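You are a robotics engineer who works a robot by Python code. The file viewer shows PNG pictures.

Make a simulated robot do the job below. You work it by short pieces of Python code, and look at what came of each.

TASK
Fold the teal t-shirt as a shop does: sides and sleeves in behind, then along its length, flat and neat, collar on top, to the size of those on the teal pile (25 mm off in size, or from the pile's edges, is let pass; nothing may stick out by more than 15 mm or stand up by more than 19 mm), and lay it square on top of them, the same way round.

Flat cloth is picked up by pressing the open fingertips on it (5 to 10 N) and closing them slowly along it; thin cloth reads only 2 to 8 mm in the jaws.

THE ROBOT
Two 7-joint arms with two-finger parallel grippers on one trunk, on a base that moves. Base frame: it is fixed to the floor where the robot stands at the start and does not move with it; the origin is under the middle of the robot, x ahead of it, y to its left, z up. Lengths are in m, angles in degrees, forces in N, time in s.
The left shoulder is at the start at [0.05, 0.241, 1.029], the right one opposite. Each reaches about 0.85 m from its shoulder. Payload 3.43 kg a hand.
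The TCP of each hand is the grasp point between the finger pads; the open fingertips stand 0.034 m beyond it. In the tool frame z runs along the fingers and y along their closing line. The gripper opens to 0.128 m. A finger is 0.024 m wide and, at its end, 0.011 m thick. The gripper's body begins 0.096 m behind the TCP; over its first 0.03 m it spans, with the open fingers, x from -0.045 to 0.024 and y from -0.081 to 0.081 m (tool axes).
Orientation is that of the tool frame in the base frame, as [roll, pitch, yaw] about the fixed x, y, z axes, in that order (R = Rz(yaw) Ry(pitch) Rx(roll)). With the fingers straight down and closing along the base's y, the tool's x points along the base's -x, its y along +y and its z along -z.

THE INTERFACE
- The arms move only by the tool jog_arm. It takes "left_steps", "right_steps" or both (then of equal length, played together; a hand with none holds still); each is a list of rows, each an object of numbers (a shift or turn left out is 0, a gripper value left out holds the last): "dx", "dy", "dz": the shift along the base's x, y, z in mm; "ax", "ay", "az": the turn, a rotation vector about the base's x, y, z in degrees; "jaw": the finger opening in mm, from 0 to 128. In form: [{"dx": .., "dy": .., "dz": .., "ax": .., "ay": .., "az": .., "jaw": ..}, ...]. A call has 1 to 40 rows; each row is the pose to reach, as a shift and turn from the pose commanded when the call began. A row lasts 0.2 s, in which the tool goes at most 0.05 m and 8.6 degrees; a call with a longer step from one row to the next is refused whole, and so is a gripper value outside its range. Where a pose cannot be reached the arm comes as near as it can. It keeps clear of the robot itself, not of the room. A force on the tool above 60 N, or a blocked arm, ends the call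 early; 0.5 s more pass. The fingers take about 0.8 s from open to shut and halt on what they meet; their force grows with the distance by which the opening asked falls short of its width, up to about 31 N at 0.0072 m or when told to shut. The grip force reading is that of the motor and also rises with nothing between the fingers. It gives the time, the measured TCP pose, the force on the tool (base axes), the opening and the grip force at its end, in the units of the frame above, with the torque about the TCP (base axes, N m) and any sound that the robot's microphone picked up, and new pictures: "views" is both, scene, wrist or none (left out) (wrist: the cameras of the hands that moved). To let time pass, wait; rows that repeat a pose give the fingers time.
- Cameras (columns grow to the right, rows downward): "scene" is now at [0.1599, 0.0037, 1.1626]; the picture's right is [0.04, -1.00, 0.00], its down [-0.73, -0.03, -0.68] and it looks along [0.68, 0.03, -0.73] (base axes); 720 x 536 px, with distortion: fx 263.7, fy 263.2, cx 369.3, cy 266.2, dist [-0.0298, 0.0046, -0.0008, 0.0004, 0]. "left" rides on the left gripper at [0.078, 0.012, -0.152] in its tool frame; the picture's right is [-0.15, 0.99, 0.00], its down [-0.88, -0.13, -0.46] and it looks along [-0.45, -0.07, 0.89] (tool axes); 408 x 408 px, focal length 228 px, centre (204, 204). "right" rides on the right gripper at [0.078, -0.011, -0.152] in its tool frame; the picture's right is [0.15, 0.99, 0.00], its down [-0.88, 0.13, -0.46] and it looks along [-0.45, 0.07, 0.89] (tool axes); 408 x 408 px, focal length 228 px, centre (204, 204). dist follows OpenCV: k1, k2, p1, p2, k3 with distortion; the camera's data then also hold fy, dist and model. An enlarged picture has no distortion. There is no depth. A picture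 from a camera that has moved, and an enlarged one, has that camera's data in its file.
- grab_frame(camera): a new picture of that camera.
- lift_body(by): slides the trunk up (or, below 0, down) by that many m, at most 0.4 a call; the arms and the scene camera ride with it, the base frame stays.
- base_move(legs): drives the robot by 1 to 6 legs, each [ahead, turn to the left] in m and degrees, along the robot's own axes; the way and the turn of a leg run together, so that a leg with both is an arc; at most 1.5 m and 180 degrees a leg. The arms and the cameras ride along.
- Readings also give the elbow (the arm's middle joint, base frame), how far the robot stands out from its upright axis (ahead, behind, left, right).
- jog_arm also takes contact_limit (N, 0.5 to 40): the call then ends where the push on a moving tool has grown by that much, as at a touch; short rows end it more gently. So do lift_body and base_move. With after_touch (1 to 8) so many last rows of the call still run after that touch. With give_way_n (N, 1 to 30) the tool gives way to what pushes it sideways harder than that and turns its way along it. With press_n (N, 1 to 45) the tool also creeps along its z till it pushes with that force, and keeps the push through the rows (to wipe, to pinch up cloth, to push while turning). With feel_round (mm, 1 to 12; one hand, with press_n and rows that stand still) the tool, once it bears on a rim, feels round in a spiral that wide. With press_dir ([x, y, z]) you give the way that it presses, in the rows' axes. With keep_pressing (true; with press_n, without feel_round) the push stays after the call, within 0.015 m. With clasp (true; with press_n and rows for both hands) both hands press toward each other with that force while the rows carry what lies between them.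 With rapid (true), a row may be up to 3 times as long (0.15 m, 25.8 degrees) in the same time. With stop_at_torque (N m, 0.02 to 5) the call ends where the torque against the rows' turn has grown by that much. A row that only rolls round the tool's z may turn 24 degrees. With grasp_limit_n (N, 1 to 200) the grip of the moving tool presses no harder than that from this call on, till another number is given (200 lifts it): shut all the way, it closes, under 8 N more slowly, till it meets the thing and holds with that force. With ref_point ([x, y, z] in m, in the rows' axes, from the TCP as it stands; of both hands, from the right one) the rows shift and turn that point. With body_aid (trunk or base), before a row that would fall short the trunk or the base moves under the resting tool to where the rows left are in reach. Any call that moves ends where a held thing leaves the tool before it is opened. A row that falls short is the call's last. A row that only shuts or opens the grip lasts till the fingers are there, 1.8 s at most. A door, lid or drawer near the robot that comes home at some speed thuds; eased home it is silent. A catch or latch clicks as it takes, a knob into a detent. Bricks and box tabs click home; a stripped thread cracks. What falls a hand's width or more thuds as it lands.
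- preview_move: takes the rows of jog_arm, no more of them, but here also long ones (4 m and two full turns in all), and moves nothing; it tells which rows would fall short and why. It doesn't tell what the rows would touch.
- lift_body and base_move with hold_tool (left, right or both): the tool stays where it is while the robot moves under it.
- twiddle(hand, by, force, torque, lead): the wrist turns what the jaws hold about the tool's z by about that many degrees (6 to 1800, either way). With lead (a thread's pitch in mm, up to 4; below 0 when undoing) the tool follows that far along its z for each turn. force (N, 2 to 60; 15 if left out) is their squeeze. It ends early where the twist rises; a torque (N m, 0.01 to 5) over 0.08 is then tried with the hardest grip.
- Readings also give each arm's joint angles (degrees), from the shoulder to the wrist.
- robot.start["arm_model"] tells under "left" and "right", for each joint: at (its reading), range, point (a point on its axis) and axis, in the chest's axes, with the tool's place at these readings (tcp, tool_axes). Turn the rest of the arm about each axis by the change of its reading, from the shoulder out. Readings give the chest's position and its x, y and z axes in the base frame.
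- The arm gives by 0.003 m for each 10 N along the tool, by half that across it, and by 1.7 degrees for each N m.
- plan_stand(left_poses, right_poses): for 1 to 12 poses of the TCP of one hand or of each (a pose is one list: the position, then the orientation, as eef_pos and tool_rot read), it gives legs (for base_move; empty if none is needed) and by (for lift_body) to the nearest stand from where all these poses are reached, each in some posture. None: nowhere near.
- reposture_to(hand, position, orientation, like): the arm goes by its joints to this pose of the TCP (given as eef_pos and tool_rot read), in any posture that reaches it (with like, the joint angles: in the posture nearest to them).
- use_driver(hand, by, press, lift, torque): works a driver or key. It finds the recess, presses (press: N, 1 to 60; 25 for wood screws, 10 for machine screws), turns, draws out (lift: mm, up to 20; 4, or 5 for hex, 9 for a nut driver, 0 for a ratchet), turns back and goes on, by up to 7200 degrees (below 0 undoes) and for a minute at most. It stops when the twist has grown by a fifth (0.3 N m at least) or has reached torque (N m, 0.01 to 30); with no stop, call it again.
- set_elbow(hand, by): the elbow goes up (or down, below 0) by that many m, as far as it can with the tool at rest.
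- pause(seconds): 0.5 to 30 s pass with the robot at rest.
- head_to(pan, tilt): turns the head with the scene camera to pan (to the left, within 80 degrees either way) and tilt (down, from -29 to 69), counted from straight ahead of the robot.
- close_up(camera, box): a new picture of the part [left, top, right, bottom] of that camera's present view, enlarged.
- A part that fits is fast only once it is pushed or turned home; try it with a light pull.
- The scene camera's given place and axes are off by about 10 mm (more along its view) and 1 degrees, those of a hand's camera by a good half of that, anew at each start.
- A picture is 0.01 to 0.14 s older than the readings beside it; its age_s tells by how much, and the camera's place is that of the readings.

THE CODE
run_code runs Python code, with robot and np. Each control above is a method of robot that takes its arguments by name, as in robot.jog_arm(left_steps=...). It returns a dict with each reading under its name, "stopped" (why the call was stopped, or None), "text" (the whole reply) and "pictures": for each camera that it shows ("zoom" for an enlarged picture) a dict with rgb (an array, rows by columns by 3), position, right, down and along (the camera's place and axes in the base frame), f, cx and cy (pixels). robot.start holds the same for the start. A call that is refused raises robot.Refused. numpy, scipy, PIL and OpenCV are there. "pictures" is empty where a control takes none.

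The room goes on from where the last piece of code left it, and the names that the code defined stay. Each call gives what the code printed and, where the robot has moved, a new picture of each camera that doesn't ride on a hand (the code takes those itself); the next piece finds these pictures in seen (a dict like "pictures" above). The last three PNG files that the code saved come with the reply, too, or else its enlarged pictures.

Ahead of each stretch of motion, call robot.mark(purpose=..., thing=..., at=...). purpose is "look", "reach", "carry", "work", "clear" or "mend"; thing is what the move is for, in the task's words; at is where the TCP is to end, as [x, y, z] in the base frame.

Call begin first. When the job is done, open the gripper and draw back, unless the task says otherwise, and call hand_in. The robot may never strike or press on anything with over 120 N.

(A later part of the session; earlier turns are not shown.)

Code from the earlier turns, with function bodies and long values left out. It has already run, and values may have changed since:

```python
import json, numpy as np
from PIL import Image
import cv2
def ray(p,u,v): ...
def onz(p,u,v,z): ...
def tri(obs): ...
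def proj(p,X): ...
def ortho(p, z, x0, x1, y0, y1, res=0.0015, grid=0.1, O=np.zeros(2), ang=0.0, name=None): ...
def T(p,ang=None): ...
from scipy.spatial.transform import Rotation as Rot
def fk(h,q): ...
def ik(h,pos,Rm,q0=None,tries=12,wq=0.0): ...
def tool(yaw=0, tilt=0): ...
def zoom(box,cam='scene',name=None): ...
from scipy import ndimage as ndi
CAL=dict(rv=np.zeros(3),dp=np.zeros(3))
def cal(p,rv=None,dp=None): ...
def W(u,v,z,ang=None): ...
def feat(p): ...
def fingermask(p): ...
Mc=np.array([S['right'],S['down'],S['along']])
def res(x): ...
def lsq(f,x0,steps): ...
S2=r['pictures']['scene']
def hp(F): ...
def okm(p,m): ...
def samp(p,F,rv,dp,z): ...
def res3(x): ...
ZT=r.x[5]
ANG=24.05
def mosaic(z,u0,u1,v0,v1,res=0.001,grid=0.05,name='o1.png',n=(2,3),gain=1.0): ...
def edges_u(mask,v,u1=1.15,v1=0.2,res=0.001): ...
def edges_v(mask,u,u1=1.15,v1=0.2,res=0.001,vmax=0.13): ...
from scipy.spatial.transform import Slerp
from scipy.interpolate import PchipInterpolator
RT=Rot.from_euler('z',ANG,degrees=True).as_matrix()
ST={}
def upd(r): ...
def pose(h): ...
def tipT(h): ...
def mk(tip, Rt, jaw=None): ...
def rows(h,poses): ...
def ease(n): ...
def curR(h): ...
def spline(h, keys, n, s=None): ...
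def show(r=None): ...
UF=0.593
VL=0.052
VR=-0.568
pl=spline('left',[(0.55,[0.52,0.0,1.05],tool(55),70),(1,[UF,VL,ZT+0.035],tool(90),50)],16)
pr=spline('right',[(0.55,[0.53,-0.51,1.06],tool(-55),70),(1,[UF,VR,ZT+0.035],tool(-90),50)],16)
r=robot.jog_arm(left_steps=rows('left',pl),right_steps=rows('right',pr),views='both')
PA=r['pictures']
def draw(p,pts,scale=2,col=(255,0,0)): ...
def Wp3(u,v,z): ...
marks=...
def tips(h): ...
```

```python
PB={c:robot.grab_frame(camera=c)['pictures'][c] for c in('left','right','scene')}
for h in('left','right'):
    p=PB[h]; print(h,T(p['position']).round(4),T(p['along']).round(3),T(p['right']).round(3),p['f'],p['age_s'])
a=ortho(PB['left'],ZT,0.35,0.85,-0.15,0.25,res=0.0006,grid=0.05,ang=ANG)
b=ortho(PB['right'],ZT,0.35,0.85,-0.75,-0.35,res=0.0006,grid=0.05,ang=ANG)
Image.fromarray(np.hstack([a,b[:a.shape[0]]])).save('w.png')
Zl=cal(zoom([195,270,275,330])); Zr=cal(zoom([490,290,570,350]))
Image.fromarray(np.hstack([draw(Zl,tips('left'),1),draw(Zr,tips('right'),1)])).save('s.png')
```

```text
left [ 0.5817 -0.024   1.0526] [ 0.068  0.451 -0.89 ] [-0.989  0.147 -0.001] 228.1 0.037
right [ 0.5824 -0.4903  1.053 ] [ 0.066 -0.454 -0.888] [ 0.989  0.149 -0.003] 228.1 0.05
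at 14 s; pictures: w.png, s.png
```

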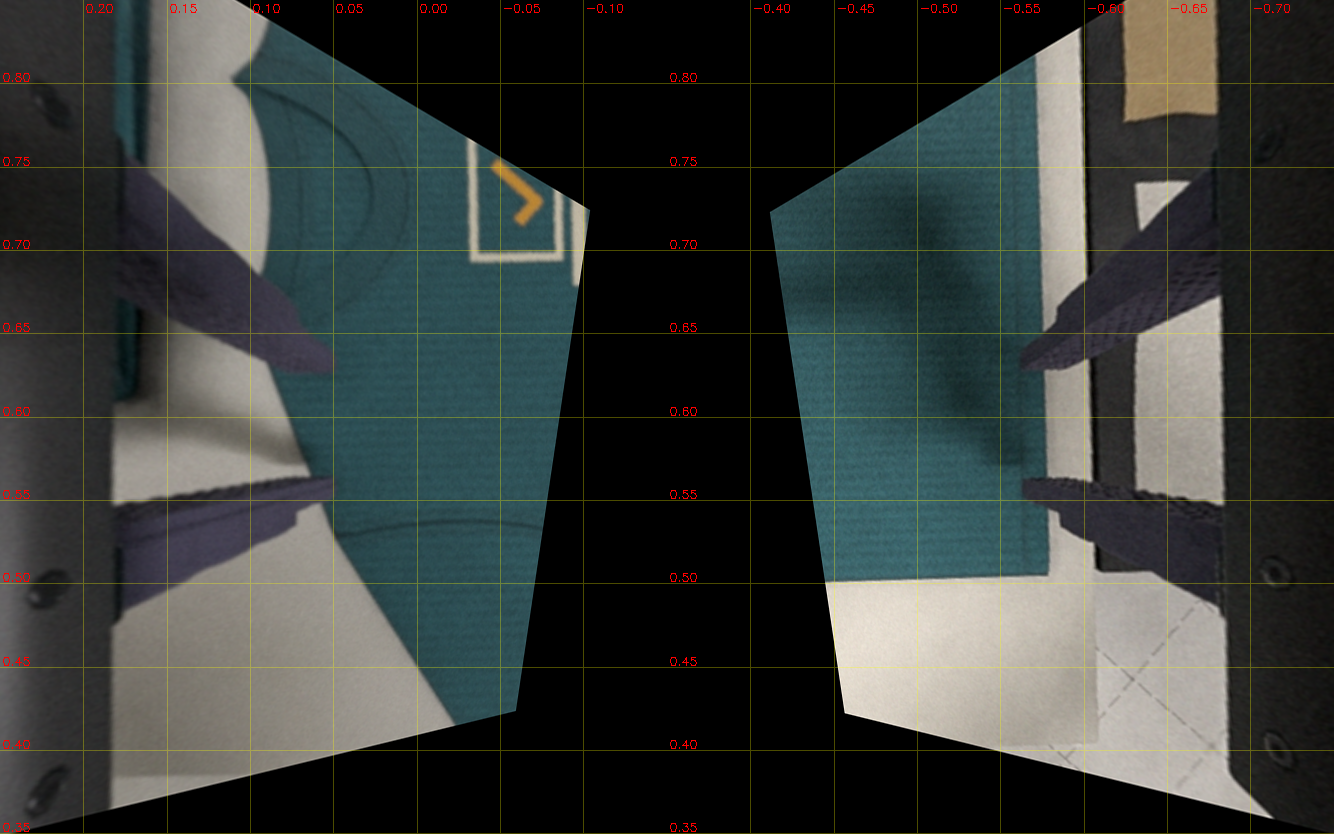

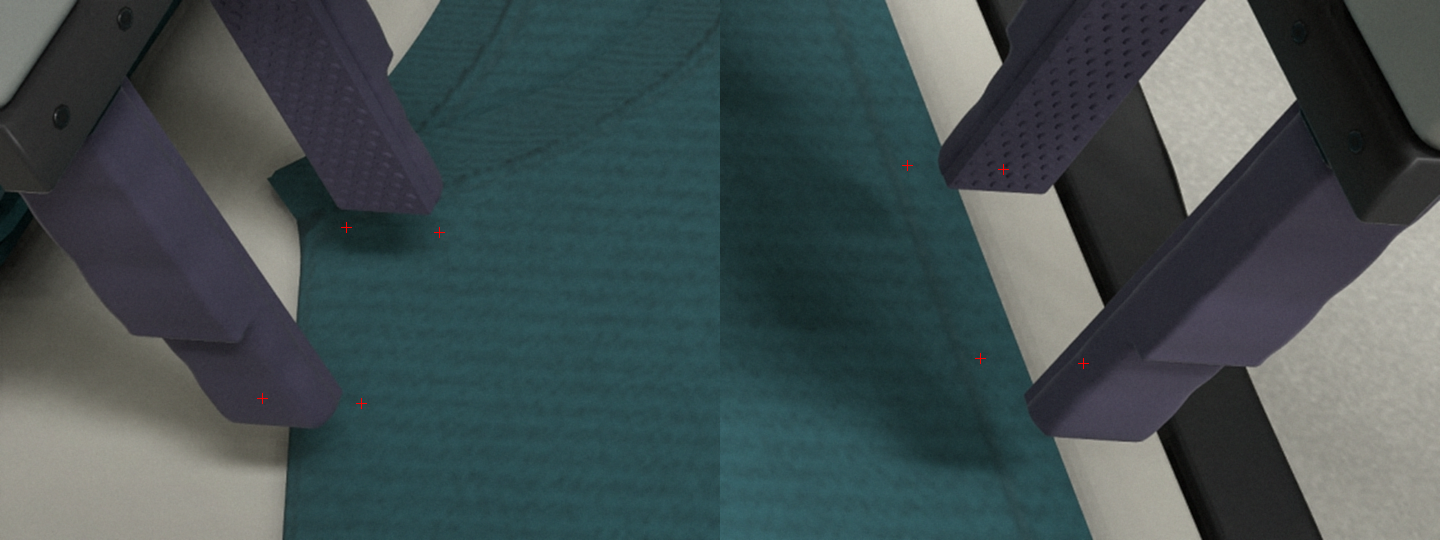

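```python
Zl0=zoom([195,270,275,330]); Zr0=zoom([490,290,570,350])
obs=[(Zl0,Wp3(*(tipT('left')+[0.027,0,0])),(384.5,211)),(Zr0,Wp3(*(tipT('right')+[0.027,0,0])),(278.5,191))]
FT=list(obs)
def res4(x):
    rv=Mc@np.array([-0.993,0.673,0]); 
    Rz=Rot.from_rotvec(np.radians(Mc@np.array([0,0,x[0]])))
    rv=np.degrees((Rz*Rot.from_rotvec(np.radians(rv))).as_rotvec()); dp=Mc@x[1:4]
    res4.c=(rv,dp)
    return np.concatenate([proj(cal(p,rv,dp),X)-np.array(uv) for p,X,uv in obs])
r=lsq(res4,[0,0,0,0],[.05,.0005,.0005,.0005]); res4(r.x); print(r.x,r.fun)
CAL['rv'],CAL['dp']=res4.c; ZT=0.832+r.x[3]; print(ZT)
ANG=24.05+0.946+r.x[0]; RT=Rot.from_euler('z',ANG,degrees=True).as_matrix(); print(ANG)
show()
c=ortho(cal(S2),ZT,0.3,1.15,-0.7,0.25,res=0.001,grid=0.05,ang=ANG,name='o1.png')
a=ortho(PB['left'],ZT,0.35,0.85,-0.15,0.25,res=0.0006,grid=0.05,ang=ANG)
b=ortho(PB['right'],ZT,0.35,0.85,-0.75,-0.35,res=0.0006,grid=0.05,ang=ANG)
Image.fromarray(np.hstack([a,b[:a.shape[0]]])).save('w.png')
```

```text
[-0.00506062  0.01371396  0.0001607  -0.00980116] [-4.54747351e-13 -3.69482223e-13  2.27373675e-13 -1.42108547e-13]
0.8221988385814791
24.990939382740482
left tip [0.5936 0.0432 0.8665] z [-0.  0. -1.] F [ 1.5 -0.9  0.8] open 0.0504 grip 0.0 elbow [0.37 0.21 1.24] [98.9, 51.8, -117.2, 95.0, -86.0, 69.4, -50.2]
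right tip [ 0.5841 -0.5775  0.8669] z [-0.   -0.01 -1.  ] F [2.3 8.  1.6] open 0.0542 grip 0.1 elbow [ 0.36 -0.75  1.25] [101.4, 54.5, -120.4, 98.0, -86.1, 68.7, -47.8]
t 13.8 chest [ 0.116 -0.264  1.218]
at 14 s; pictures: o1.png, w.png
```

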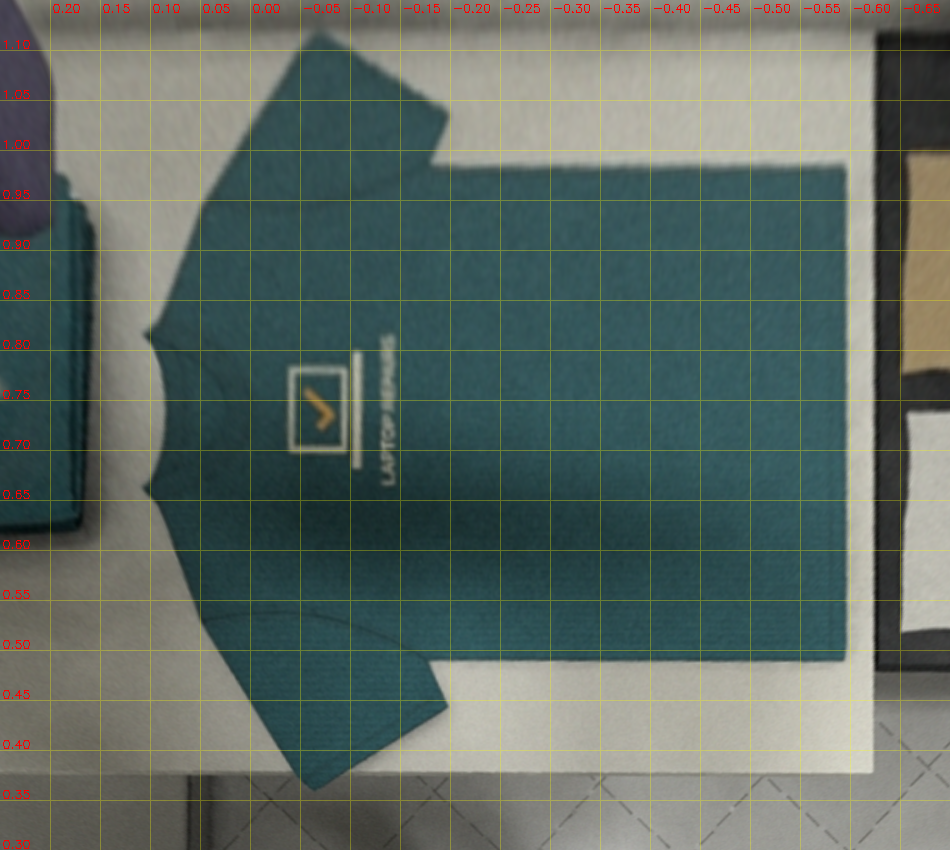

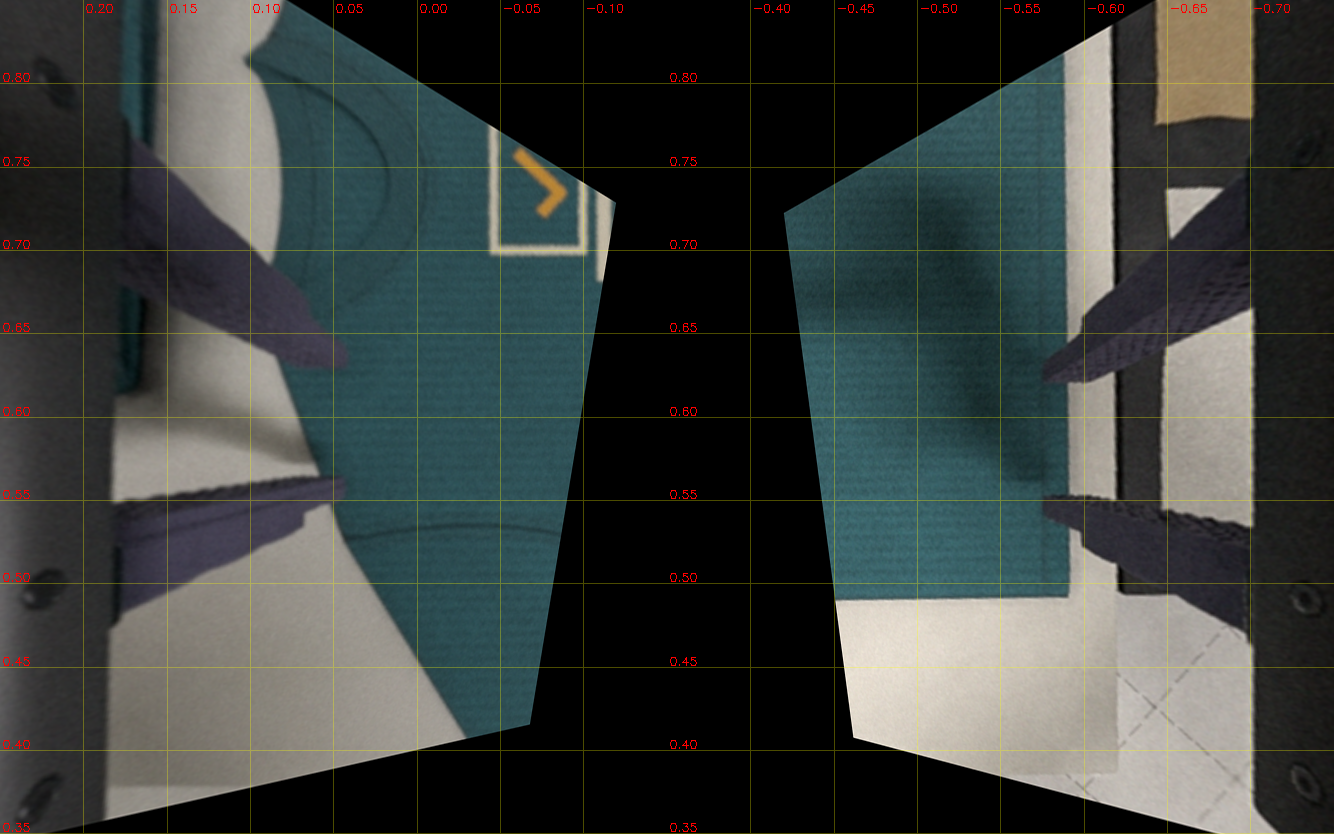

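```python
UF=0.598; VL=0.044; VR=-0.573
pl=spline('left',[(1,[UF,VL,0.827],tool(90),50)],4); pr=spline('right',[(1,[UF,VR,0.827],tool(-90),50)],4)
robot.mark(purpose="reach",thing="teal t-shirt, near fold line at shoulder and hem",at=[float(x) for x in mk([UF,VL,0.82],tool(90))[0]])
show(robot.jog_arm(left_steps=rows('left',pl),right_steps=rows('right',pr)))
def pinch(j0=50,n0=5,n=10,f=8,hands=('left','right'),**kw):
    rw=[dict(jaw=j0)]*n0+[dict(jaw=float(j)) for j in np.linspace(j0,0,n+1)[1:]]+[dict(jaw=0)]*2
    return robot.jog_arm(**{h+'_steps':rw for h in hands},press_n=f,views='both',**kw)
r=pinch(); show(r); print(r['text'][-400:])
PA=r['pictures']
Image.fromarray(np.hstack([draw(PA[h],[]) for h in('left','right')])).save('w.png')
a=zoom([195,280,285,360])['rgb']; b=zoom([475,290,565,370])['rgb']
Image.fromarray(np.hstack([a,b])).save('s.png')
```

```text
stopped: None
left tip [0.5984 0.0436 0.8268] z [-0. -0. -1.] F [ 1.8  0.  -0.9] open 0.0504 grip 0.0 elbow [0.38 0.2  1.22] [93.7, 49.5, -118.0, 91.0, -87.7, 64.9, -49.9]
right tip [ 0.5974 -0.572   0.8269] z [ 0.  0. -1.] F [2.3 7.2 1.3] open 0.05 grip 0.0 elbow [ 0.38 -0.73  1.23] [96.4, 50.4, -121.8, 92.3, -86.5, 62.9, -49.4]
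t 15.1 chest [ 0.116 -0.264  1.219]
stopped: None
left tip [0.5993 0.043  0.8218] z [ 0.01 -0.01 -1.  ] F [ 1.9 -0.7  7.5] open 0.0049 grip 31.0 elbow [0.38 0.2  1.22] [92.7, 49.4, -117.6, 90.5, -88.2, 64.1, -49.9]
right tip [ 0.5985 -0.5719  0.8223] z [ 0.01  0.01 -1.  ] F [3.  7.6 9.4] open 0.0038 grip 30.9 elbow [ 0.38 -0.73  1.23] [95.5, 50.3, -121.5, 91.9, -87.0, 62.2, -49.6]
t 22.9 chest [ 0.115 -0.264  1.219]
low a turn about the tool's z of: [120.0, -220.0]
right joints allow a turn about the tool's z of: [220.0, -120.0]
trunk travel left (down, up): [-0.39, 0.011]
robot x, y, heading: [0.2174, -0.1888, 25.5]
stands out: [0.55, 0.28, 0.54, 0.54]
chest position: [0.2161, -0.1908, 1.219]
chest axes: [[0.9031, 0.4295, 0.0012], [-0.4295, 0.9031, 0.0001], [-0.001, -0.0006, 1.0]]
head pan, tilt: [2.4, 47.0]
at 23 s; pictures: scene, w.png, s.png
```

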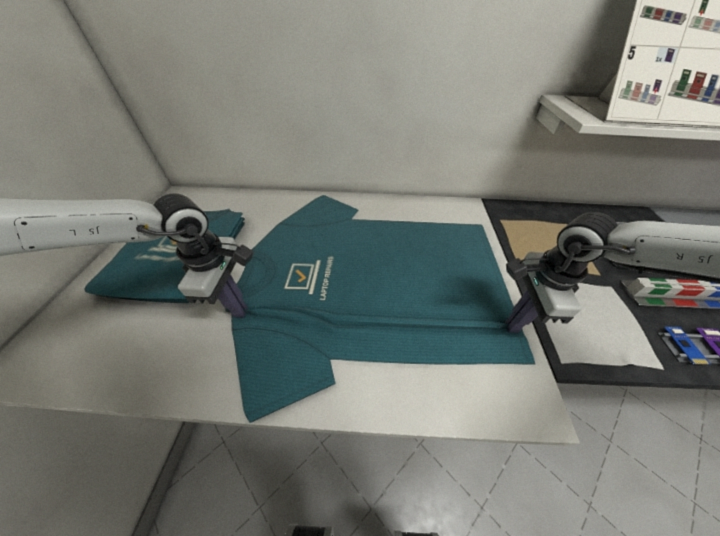

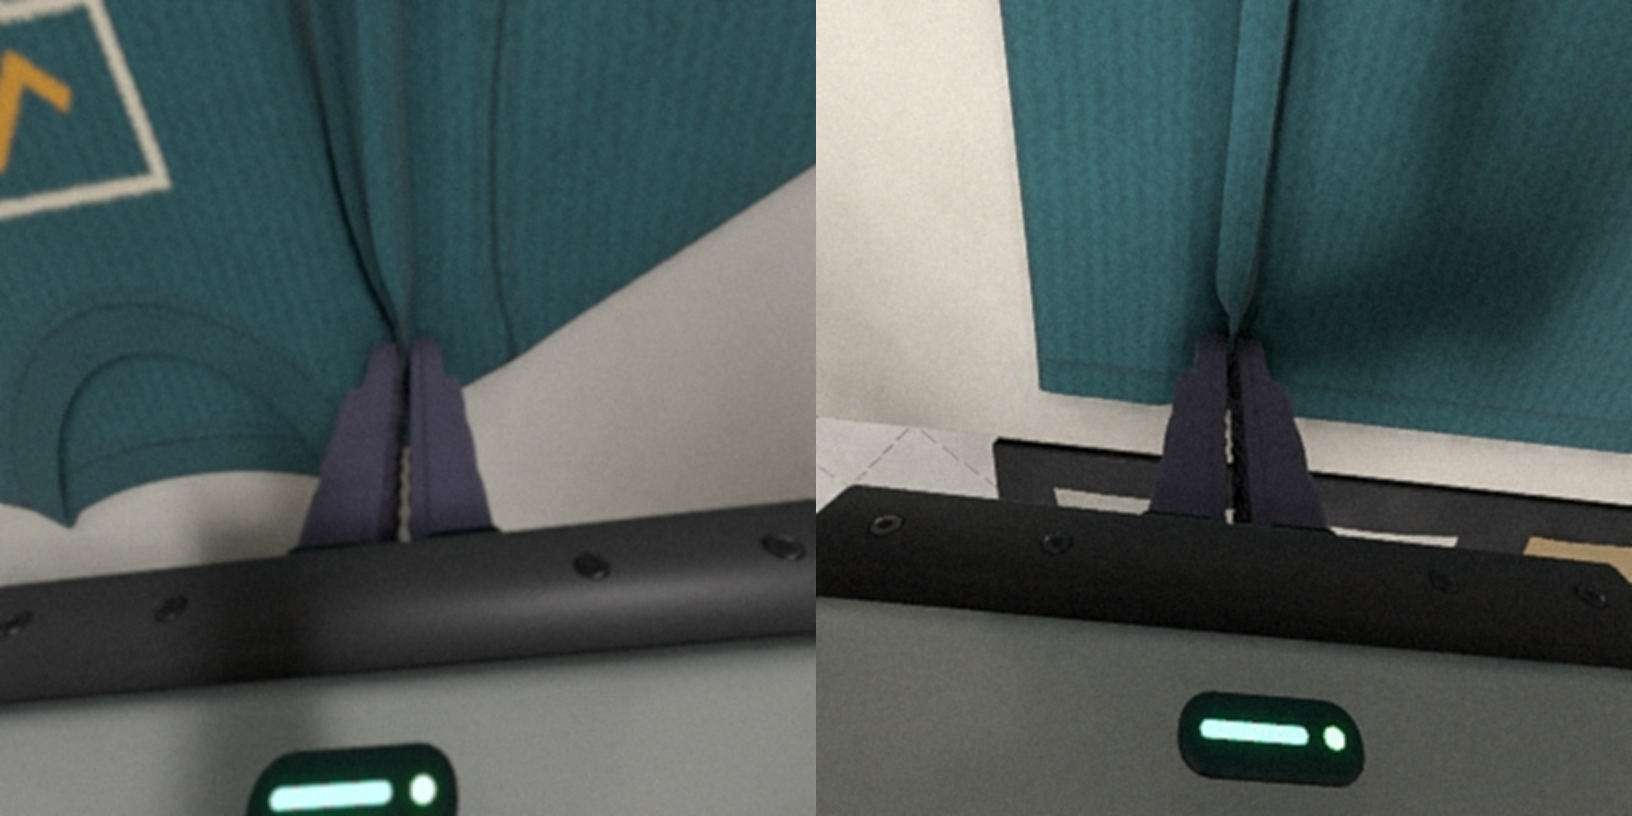

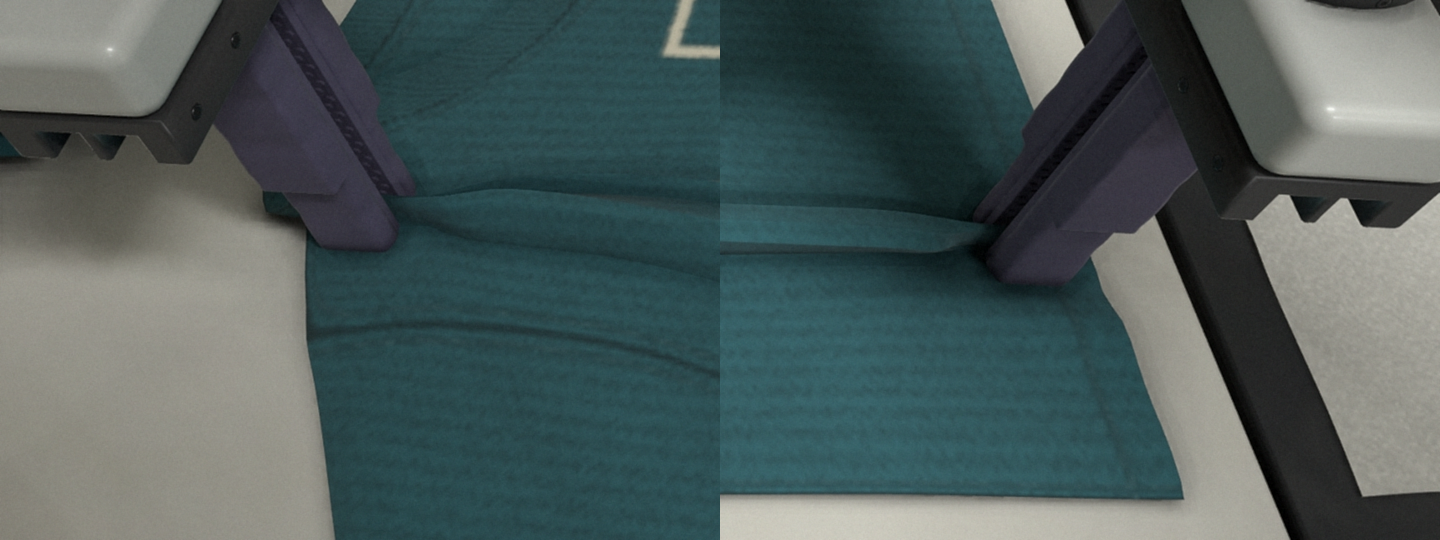

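```python
ZS=0.821
def both(keys,n,vl,vr,s=None,**kw):
    pl=spline('left',[(t,[u,vl,z],tool(90,ti),j) for t,u,z,ti,j in keys],n,s)
    pr=spline('right',[(t,[u,vr,z],tool(-90,ti),j) for t,u,z,ti,j in keys],n,s)
    return pl,pr
pl,pr=both([(0.4,0.635,ZS+0.11,6,None),(1,0.735,ZS+0.255,20,None)],16,VL+0.001,VR-0.001)
print(robot.preview_move(left_steps=rows('left',pl),right_steps=rows('right',pr))['text'])
robot.mark(purpose="work",thing="teal t-shirt, fold the near side and sleeve in behind",at=[float(x) for x in pl[-1][0]])
r=robot.jog_arm(left_steps=rows('left',pl),right_steps=rows('right',pr),views='both'); show(r)
def wr(r=None,name='w.png'):
    P={h:robot.grab_frame(camera=h)['pictures'][h] for h in('left','right')}
    Image.fromarray(np.hstack([draw(P[h],[]) for h in('left','right')])).save(name); return P
PA=wr()
Z=zoom([170,120,590,430],name='s.png')
```

```text
every row is in reach
stopped: None
left tip [0.7339 0.0457 1.0714] z [ 0.34  0.   -0.94] F [ 0.  -1.6 -2. ] open 0.0046 grip 30.8 elbow [0.38 0.19 1.3 ] [112.5, 45.5, -105.5, 79.6, -85.6, 77.0, -57.3]
right tip [ 0.7344 -0.5744  1.0715] z [ 0.34 -0.   -0.94] F [ 3.2 10.4 -0.6] open 0.0038 grip 31.4 elbow [ 0.38 -0.71  1.31] [116.1, 46.2, -110.9, 80.3, -83.0, 75.0, -57.2]
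t 26.6 chest [ 0.117 -0.264  1.218]
at 28 s; pictures: scene, w.png, s.png
```

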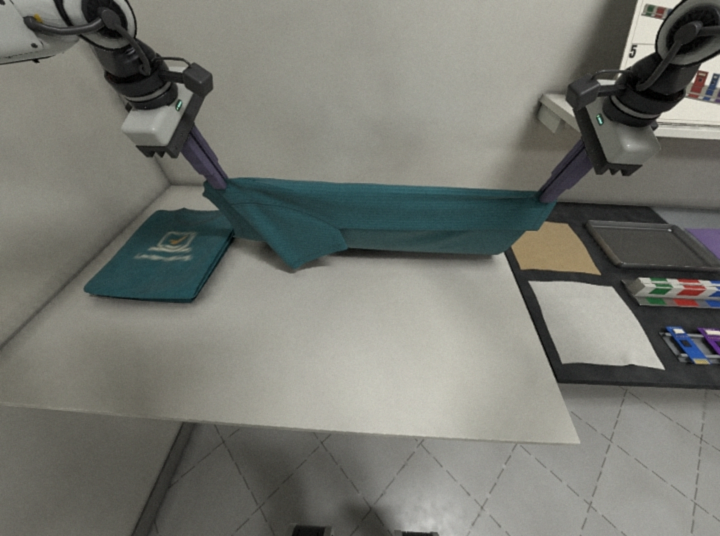

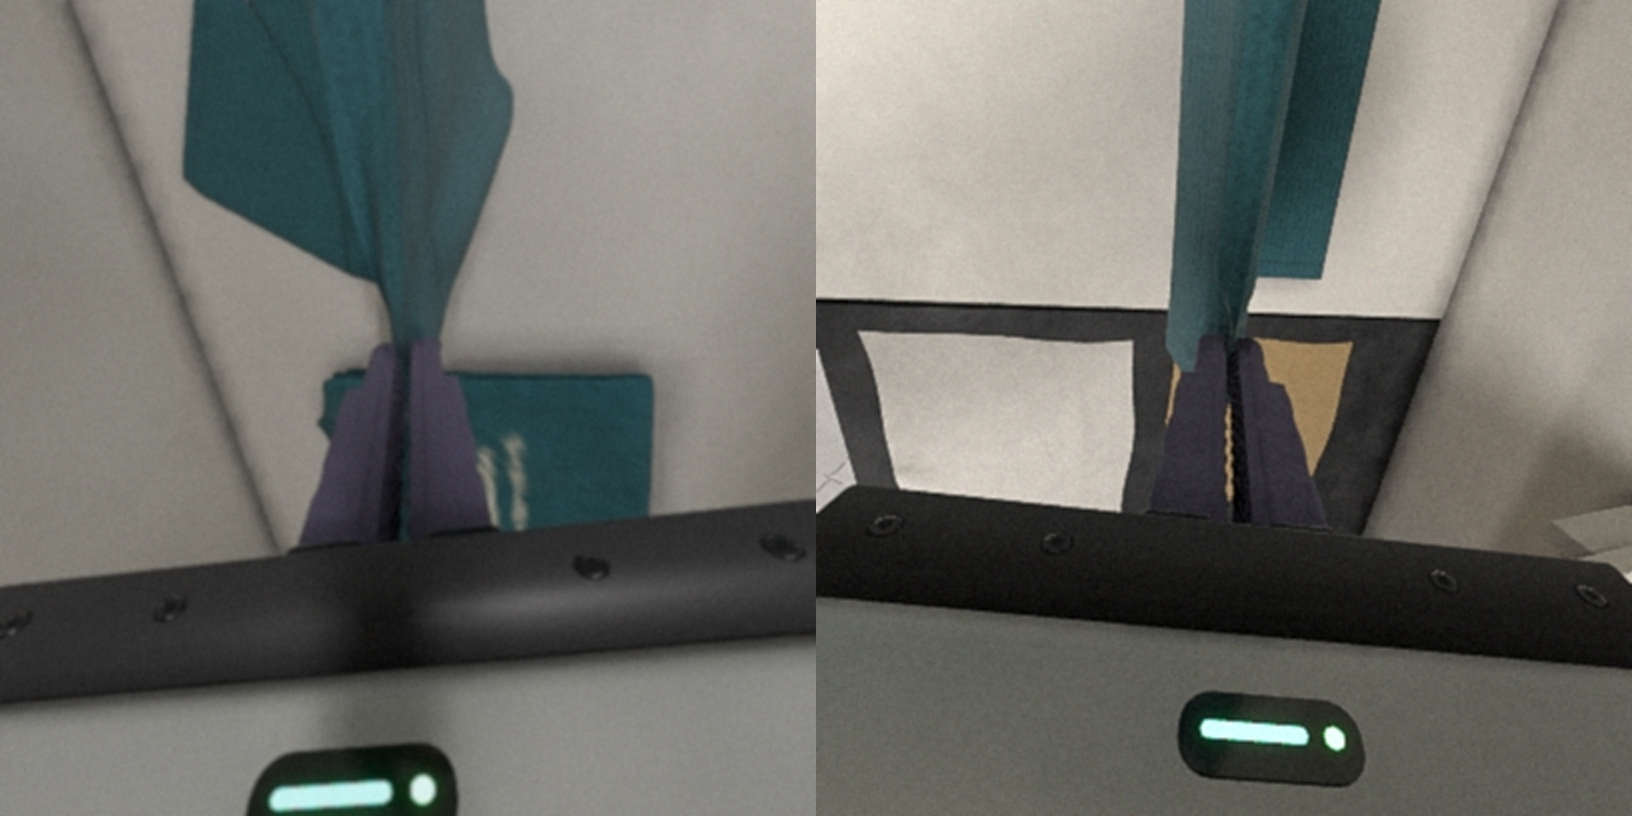

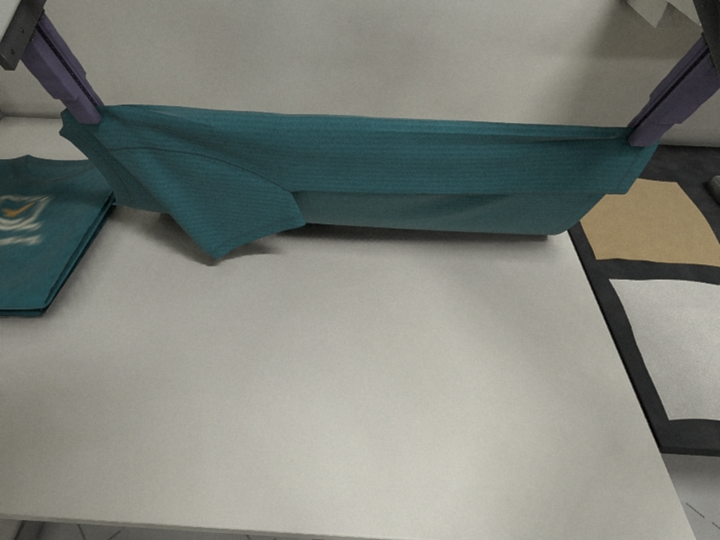

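```python
Sx=cal(robot.grab_frame(camera='scene')['pictures']['scene'])
for o in [[(cal(Z),213,263),(PA['left'],256,47)],[(cal(Z),626,194),(PA['right'],184,186)]]:
    X,e=tri(o); print(T(X).round(3),e)
print('shadow under tip',T(onz(cal(Z),211,264,0.819)).round(3))
print('far hem corner',T(onz(PA['right'],252.5,139.5,0.822)).round(3),'far sleeve tip',T(onz(PA['left'],92,90,0.822)).round(3))
a=zoom([235,195,365,290])['rgb']; b=zoom([150,0,300,180],cam='left')['rgb']
Image.fromarray(a).save('s.png');Image.fromarray(b).save('w.png')
pl,pr=both([(0.15,0.68,ZS+0.222,22,None),(0.85,0.455,ZS+0.035,28,None),(1,0.425,ZS+0.012,28,None)],26,VL+0.001,VR-0.001)
print(robot.preview_move(left_steps=rows('left',pl),right_steps=rows('right',pr))['text'])
```

```text
[ 0.712 -0.063  0.85 ] [0.008, 0.008]
[ 0.747 -0.613  0.979] [0.0024, 0.0024]
shadow under tip [ 0.73  -0.042  0.819]
far hem corner [ 0.936 -0.58   0.822] far sleeve tip [ 1.059 -0.06   0.822]
left hand would fall short: row 19, 20, 21, 22, 23, 24, 25, 26 (row 19: joint 4 at its end (1 is at the shoulder); short by 0.006 m and 0.0 degrees; the last pose is in reach with the trunk moved by -0.35 m; with body_aid the robot looks for a place from which the rows are in reach)
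right hand would fall short: row 19, 20, 21, 22, 23, 24, 25, 26 (row 19: joint 4 at its end (1 is at the shoulder); short by 0.013 m and 0.0 degrees; the last pose is in reach with the trunk moved by -0.35 m; with body_aid the robot looks for a place from which the rows are in reach)
at 28 s; pictures: scene, s.png, w.png
```

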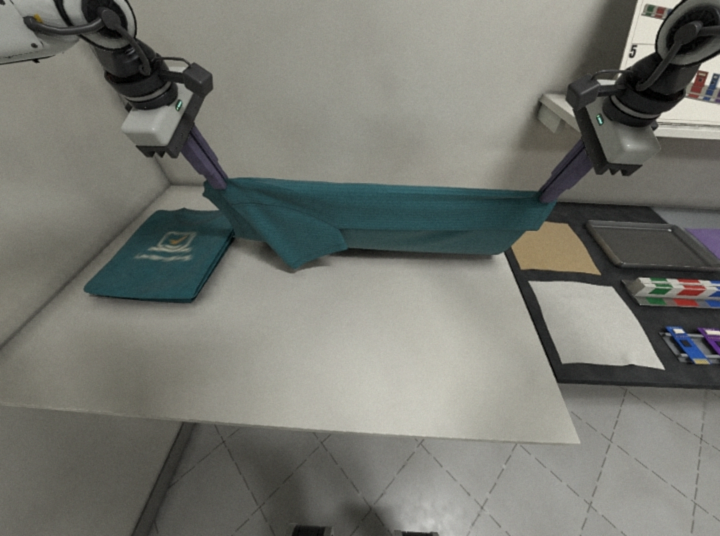

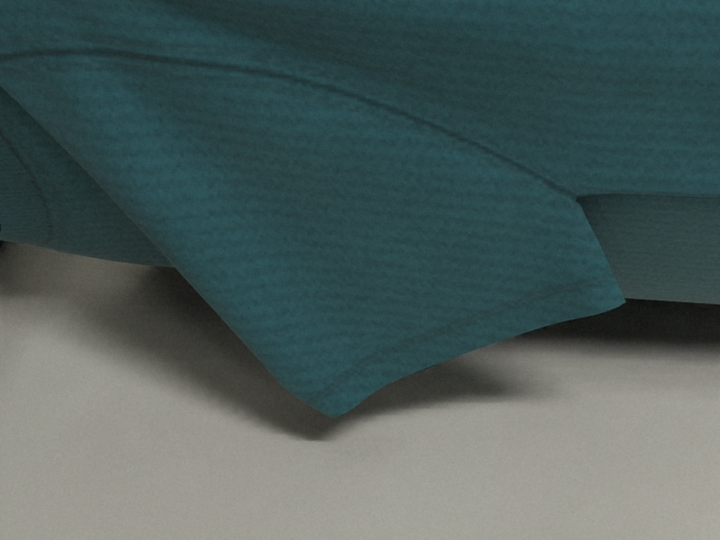

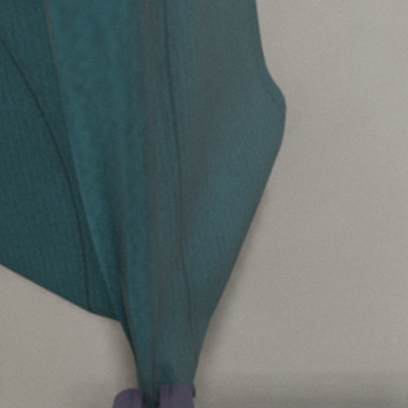

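```python
pl,pr=both([(0.08,0.727,ZS+0.226,20,None),(0.25,0.672,ZS+0.19,20,None),(0.6,0.577,ZS+0.097,20,None),(0.88,0.495,ZS+0.033,20,None),(1,0.458,ZS+0.012,19,None)],28,VL+0.001,VR-0.001)
t=robot.preview_move(left_steps=rows('left',pl),right_steps=rows('right',pr))['text']; print(t)
if t.startswith('every'):
    robot.mark(purpose="work",thing="teal t-shirt, fold the near side and sleeve in behind",at=[float(x) for x in pl[-1][0]])
    r=robot.jog_arm(left_steps=rows('left',pl),right_steps=rows('right',pr)); show(r)
    PA=wr(); M1=mosaic(0.826,0.35,1.05,-0.65,0.2,gain=1.3)
```

```text
every row is in reach
stopped: None
left tip [0.4578 0.0443 0.8331] z [ 0.33  0.   -0.95] F [ 1.3 -1.4 -2.6] open 0.0046 grip 30.9 elbow [0.23 0.28 1.21] [91.9, 80.5, -126.0, 138.8, -136.3, 60.8, -18.6]
right tip [ 0.4579 -0.5738  0.8336] z [ 0.33  0.   -0.94] F [5.5 7.4 0.3] open 0.0038 grip 31.0 elbow [ 0.22 -0.81  1.21] [90.7, 83.2, -125.1, 139.5, -137.0, 60.2, -19.3]
t 33.8 chest [ 0.116 -0.264  1.219]
at 34 s; pictures: scene, w.png, o1.png
```

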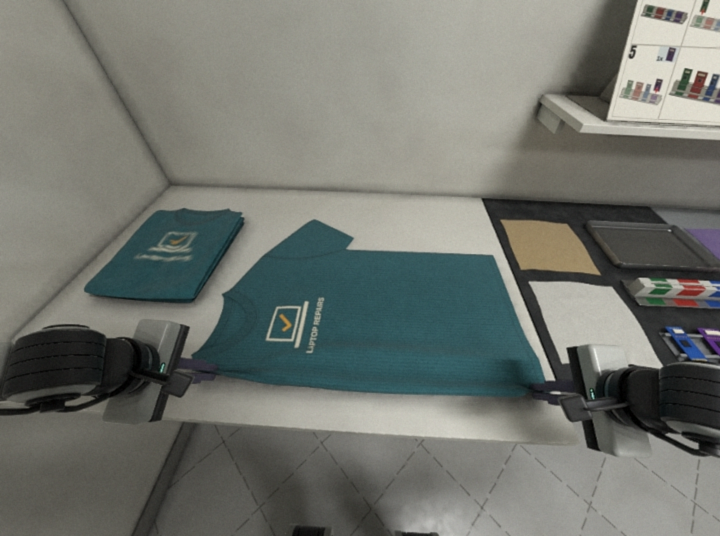

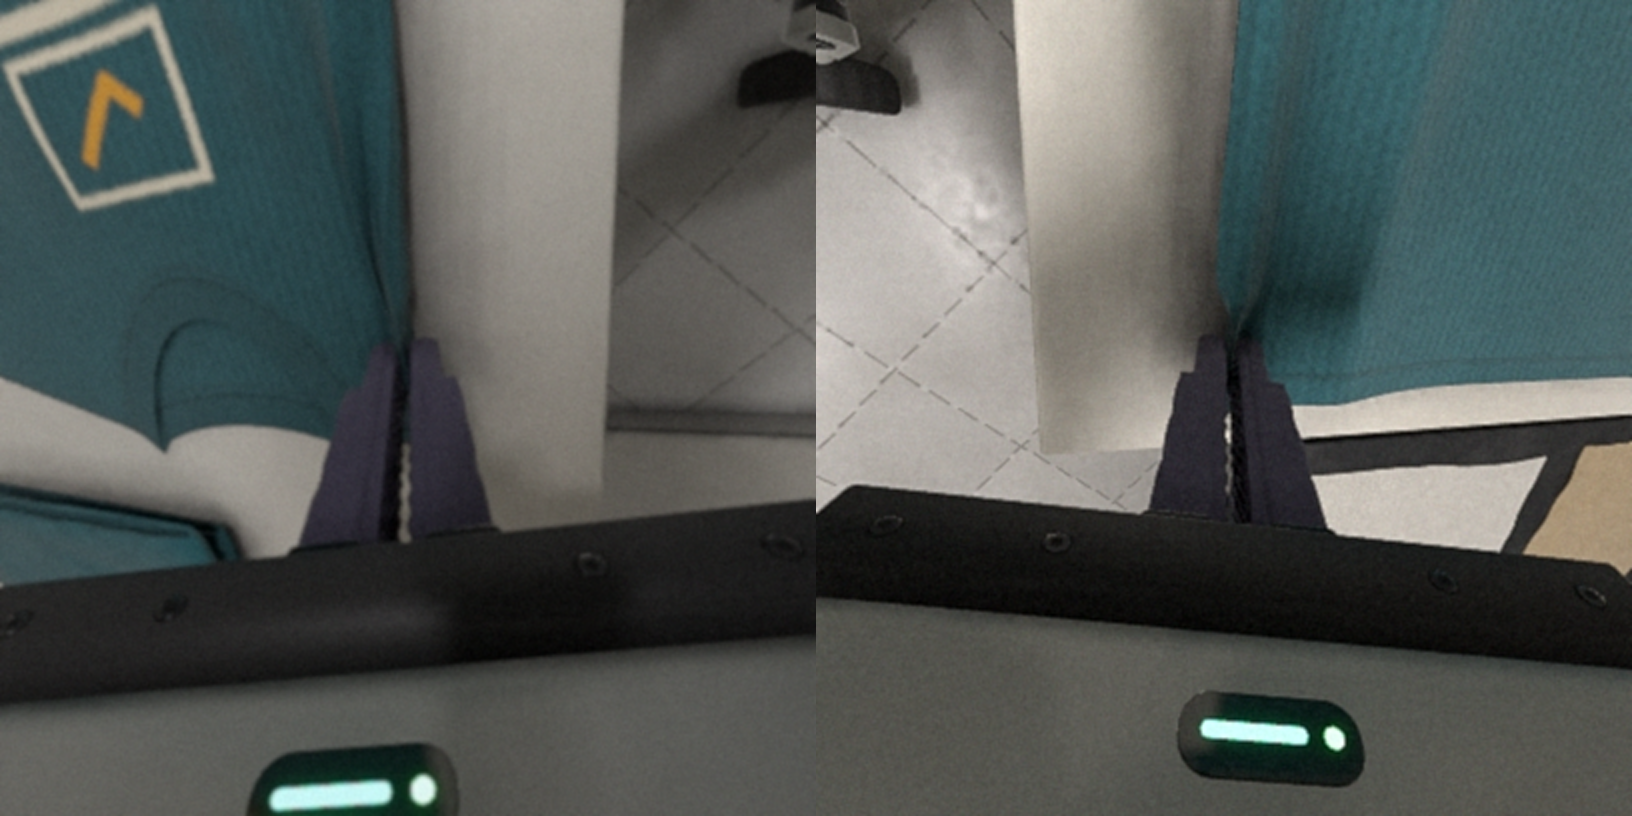

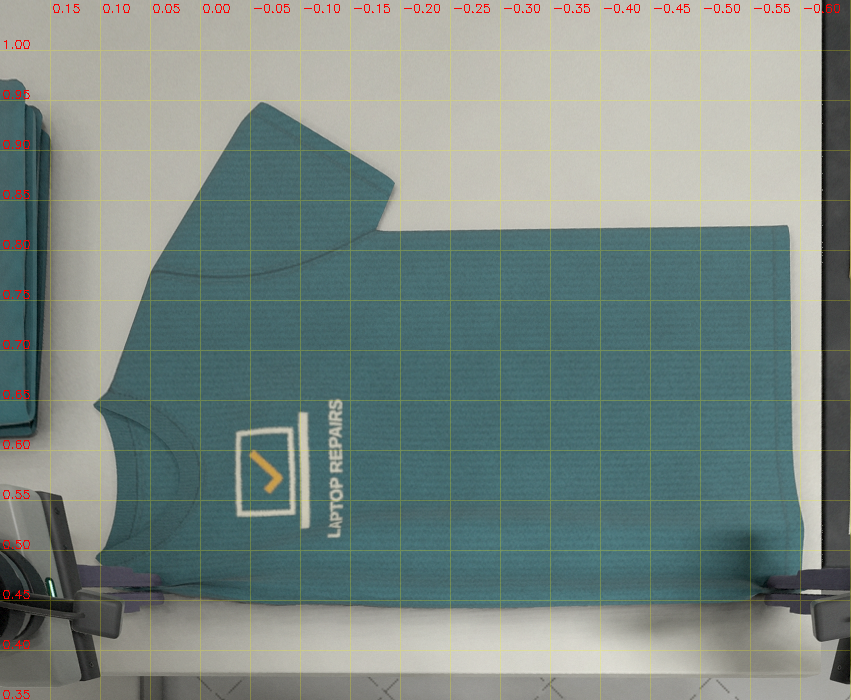

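```python
def enh(a,g=1.6): return np.clip(255*(a/255.)**(1/g),0,255).astype(np.uint8)
a=zoom([440,320,570,418])['rgb']; b=zoom([190,320,320,418])['rgb']; c=zoom([310,320,440,418])['rgb']
d=zoom([180,100,408,290],cam='right')['rgb']
Image.fromarray(enh(np.hstack([b,a]))).save('s.png'); Image.fromarray(enh(c)).save('s2.png'); Image.fromarray(enh(d)).resize((816,680)).save('w.png')
```

```text
at 34 s; pictures: s.png, s2.png, w.png
```

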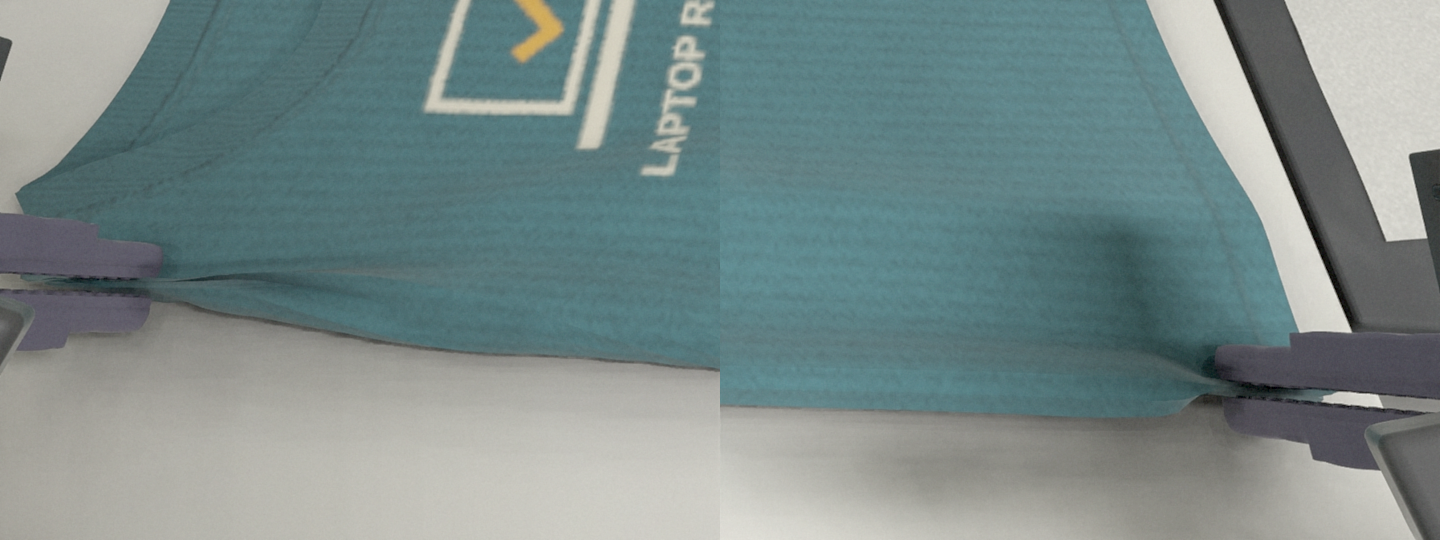

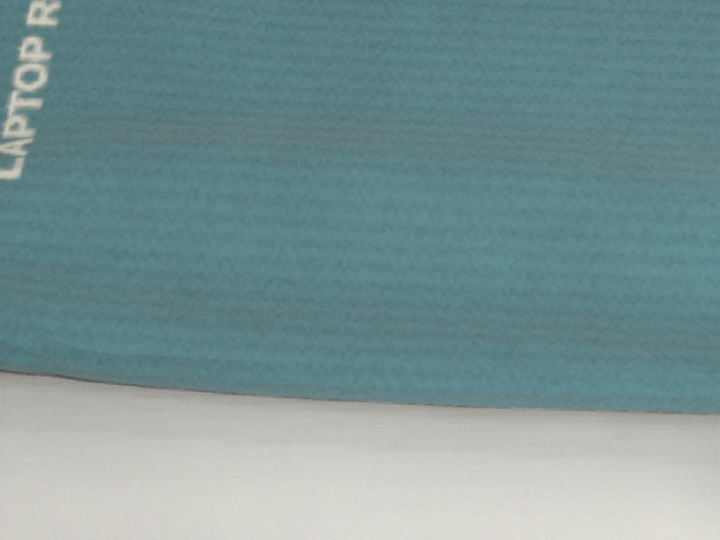

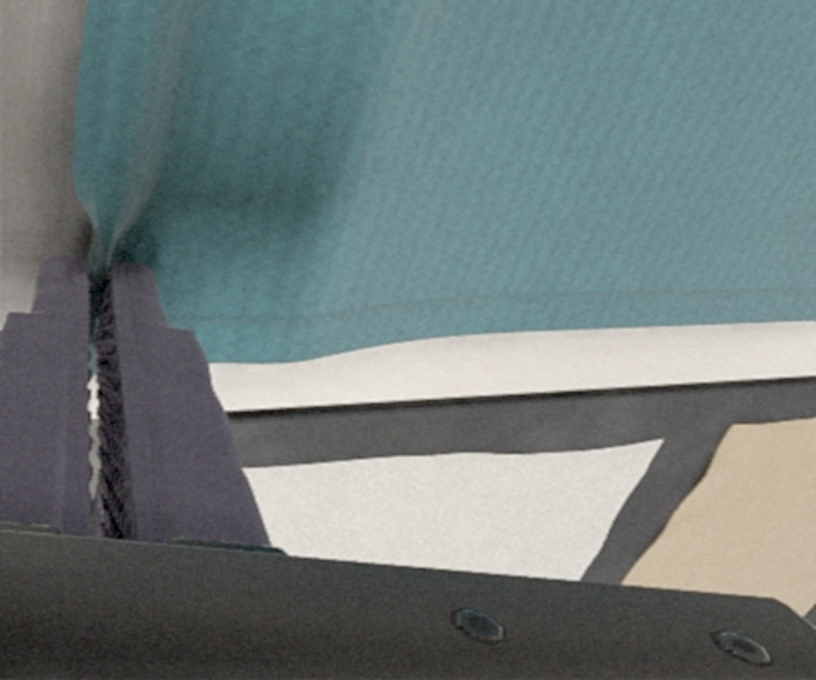

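```python
def onv(p,u_,v_,vplane):
    o,d=ray(p,u_,v_); o=T(o); d=T(d); return o+d*(vplane-o[1])/d[1]
def tealm(a):
    a=a.astype(float); return (a[...,0]<0.78*a[...,1])&(a[...,1]>a[...,2]*0.8)
Zh=cal(zoom([470,240,570,400]))
m=ndi.binary_opening(tealm(ndi.gaussian_filter(Zh['rgb'],(1,1,0))),iterations=1)
for r_ in range(60,m.shape[0]-50,15):
    i=np.where(m[r_])[0]
    if len(i): print(r_,T(onz(Zh,i.max()+.5,r_,0.823)).round(3),onv(Zh,i.max()+.5,r_,-0.593).round(3))
Zr=zoom([200,150,408,260],cam='right'); m=ndi.binary_opening(tealm(ndi.gaussian_filter(Zr['rgb'],(1,1,0))),iterations=1)
for c_ in range(90,m.shape[1],15):
    i=np.where(m[:,c_])[0]
    if len(i): print(c_,T(onz(Zr,c_,i.max()+.5,0.823)).round(3),onv(Zr,c_,i.max()+.5,-0.591).round(3))
Image.fromarray(enh(Zh['rgb'])).save('s.png')
```

```text
60 [ 0.816 -0.59   0.823] [ 0.821 -0.593  0.818]
75 [ 0.798 -0.59   0.823] [ 0.803 -0.593  0.818]
90 [ 0.782 -0.59   0.823] [ 0.785 -0.593  0.819]
105 [ 0.765 -0.591  0.823] [ 0.769 -0.593  0.819]
120 [ 0.75  -0.591  0.823] [ 0.752 -0.593  0.82 ]
135 [ 0.734 -0.591  0.823] [ 0.737 -0.593  0.82 ]
150 [ 0.719 -0.591  0.823] [ 0.721 -0.593  0.821]
165 [ 0.705 -0.592  0.823] [ 0.707 -0.593  0.821]
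180 [ 0.691 -0.592  0.823] [ 0.692 -0.593  0.821]
195 [ 0.678 -0.592  0.823] [ 0.679 -0.593  0.822]
210 [ 0.664 -0.592  0.823] [ 0.665 -0.593  0.822]
225 [ 0.651 -0.593  0.823] [ 0.652 -0.593  0.822]
240 [ 0.639 -0.593  0.823] [ 0.639 -0.593  0.823]
255 [ 0.627 -0.593  0.823] [ 0.627 -0.593  0.823]
270 [ 0.615 -0.593  0.823] [ 0.615 -0.593  0.823]
285 [ 0.603 -0.593  0.823] [ 0.603 -0.593  0.824]
300 [ 0.592 -0.594  0.823] [ 0.591 -0.593  0.825]
315 [ 0.581 -0.595  0.823] [ 0.58  -0.593  0.826]
330 [ 0.571 -0.596  0.823] [ 0.568 -0.593  0.827]
345 [ 0.56  -0.598  0.823] [ 0.556 -0.593  0.831]
360 [ 0.55  -0.599  0.823] [ 0.545 -0.593  0.833]
375 [ 0.54  -0.601  0.823] [ 0.534 -0.593  0.836]
390 [ 0.531 -0.604  0.823] [ 0.523 -0.593  0.84 ]
405 [ 0.522 -0.605  0.823] [ 0.513 -0.593  0.841]
420 [ 0.512 -0.605  0.823] [ 0.505 -0.593  0.841]
435 [ 0.503 -0.604  0.823] [ 0.496 -0.593  0.84 ]
450 [ 0.494 -0.604  0.823] [ 0.488 -0.593  0.839]
465 [ 0.486 -0.603  0.823] [ 0.48  -0.593  0.838]
480 [ 0.486 -0.755  0.823] [ 0.422 -0.593  0.993]
90 [ 0.513 -0.597  0.823] [ 0.505 -0.591  0.834]
105 [ 0.549 -0.69   0.823] [ 0.465 -0.591  0.918]
120 [ 0.532 -0.597  0.823] [ 0.523 -0.591  0.834]
135 [ 0.542 -0.596  0.823] [ 0.534 -0.591  0.832]
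150 [ 0.551 -0.593  0.823] [ 0.547 -0.591  0.827]
165 [ 0.561 -0.591  0.823] [ 0.561 -0.591  0.823]
180 [ 0.571 -0.589  0.823] [ 0.574 -0.591  0.819]
195 [ 0.581 -0.588  0.823] [ 0.588 -0.591  0.817]
210 [ 0.592 -0.587  0.823] [ 0.601 -0.591  0.815]
225 [ 0.603 -0.586  0.823] [ 0.615 -0.591  0.813]
240 [ 0.615 -0.586  0.823] [ 0.629 -0.591  0.812]
255 [ 0.627 -0.585  0.823] [ 0.643 -0.591  0.811]
270 [ 0.64  -0.585  0.823] [ 0.656 -0.591  0.811]
285 [ 0.653 -0.585  0.823] [ 0.672 -0.591  0.81 ]
300 [ 0.666 -0.584  0.823] [ 0.688 -0.591  0.809]
315 [ 0.68  -0.584  0.823] [ 0.705 -0.591  0.807]
330 [ 0.694 -0.584  0.823] [ 0.721 -0.591  0.807]
345 [ 0.709 -0.583  0.823] [ 0.739 -0.591  0.806]
360 [ 0.724 -0.582  0.823] [ 0.759 -0.591  0.804]
375 [ 0.74  -0.582  0.823] [ 0.779 -0.591  0.803]
390 [ 0.757 -0.582  0.823] [ 0.797 -0.591  0.803]
405 [ 0.774 -0.581  0.823] [ 0.82  -0.591  0.801]
at 34 s; pictures: s.png
```

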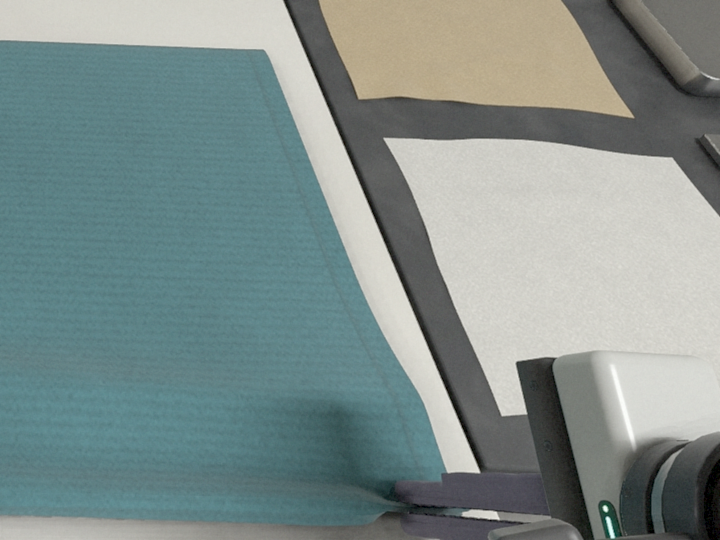

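```python
pl,pr=both([(1,0.487,ZS+0.055,19,None)],5,VL+0.001,VR-0.001)
robot.mark(purpose="mend",thing="teal t-shirt, free the curled edge of the near side",at=[float(x) for x in pl[-1][0]])
r=robot.jog_arm(left_steps=rows('left',pl),right_steps=rows('right',pr)); show(r)
PA=wr()
a=zoom([440,300,590,412])['rgb']; b=zoom([200,270,440,412])['rgb']
Image.fromarray(enh(a)).save('s.png'); Image.fromarray(enh(b)).save('s2.png')
```

```text
stopped: None
left tip [0.4871 0.0454 0.8761] z [ 0.32  0.   -0.95] F [ 0.8 -1.5 -1.8] open 0.0046 grip 31.1 elbow [0.23 0.28 1.22] [97.9, 79.9, -119.8, 137.2, -123.4, 65.3, -25.3]
right tip [ 0.4864 -0.574   0.8761] z [ 0.32 -0.   -0.95] F [ 4.3  7.8 -0.1] open 0.0038 grip 31.2 elbow [ 0.23 -0.81  1.22] [96.7, 81.8, -118.6, 137.9, -123.5, 65.8, -25.7]
t 35.4 chest [ 0.116 -0.264  1.219]
at 36 s; pictures: scene, w.png, s.png, s2.png
```

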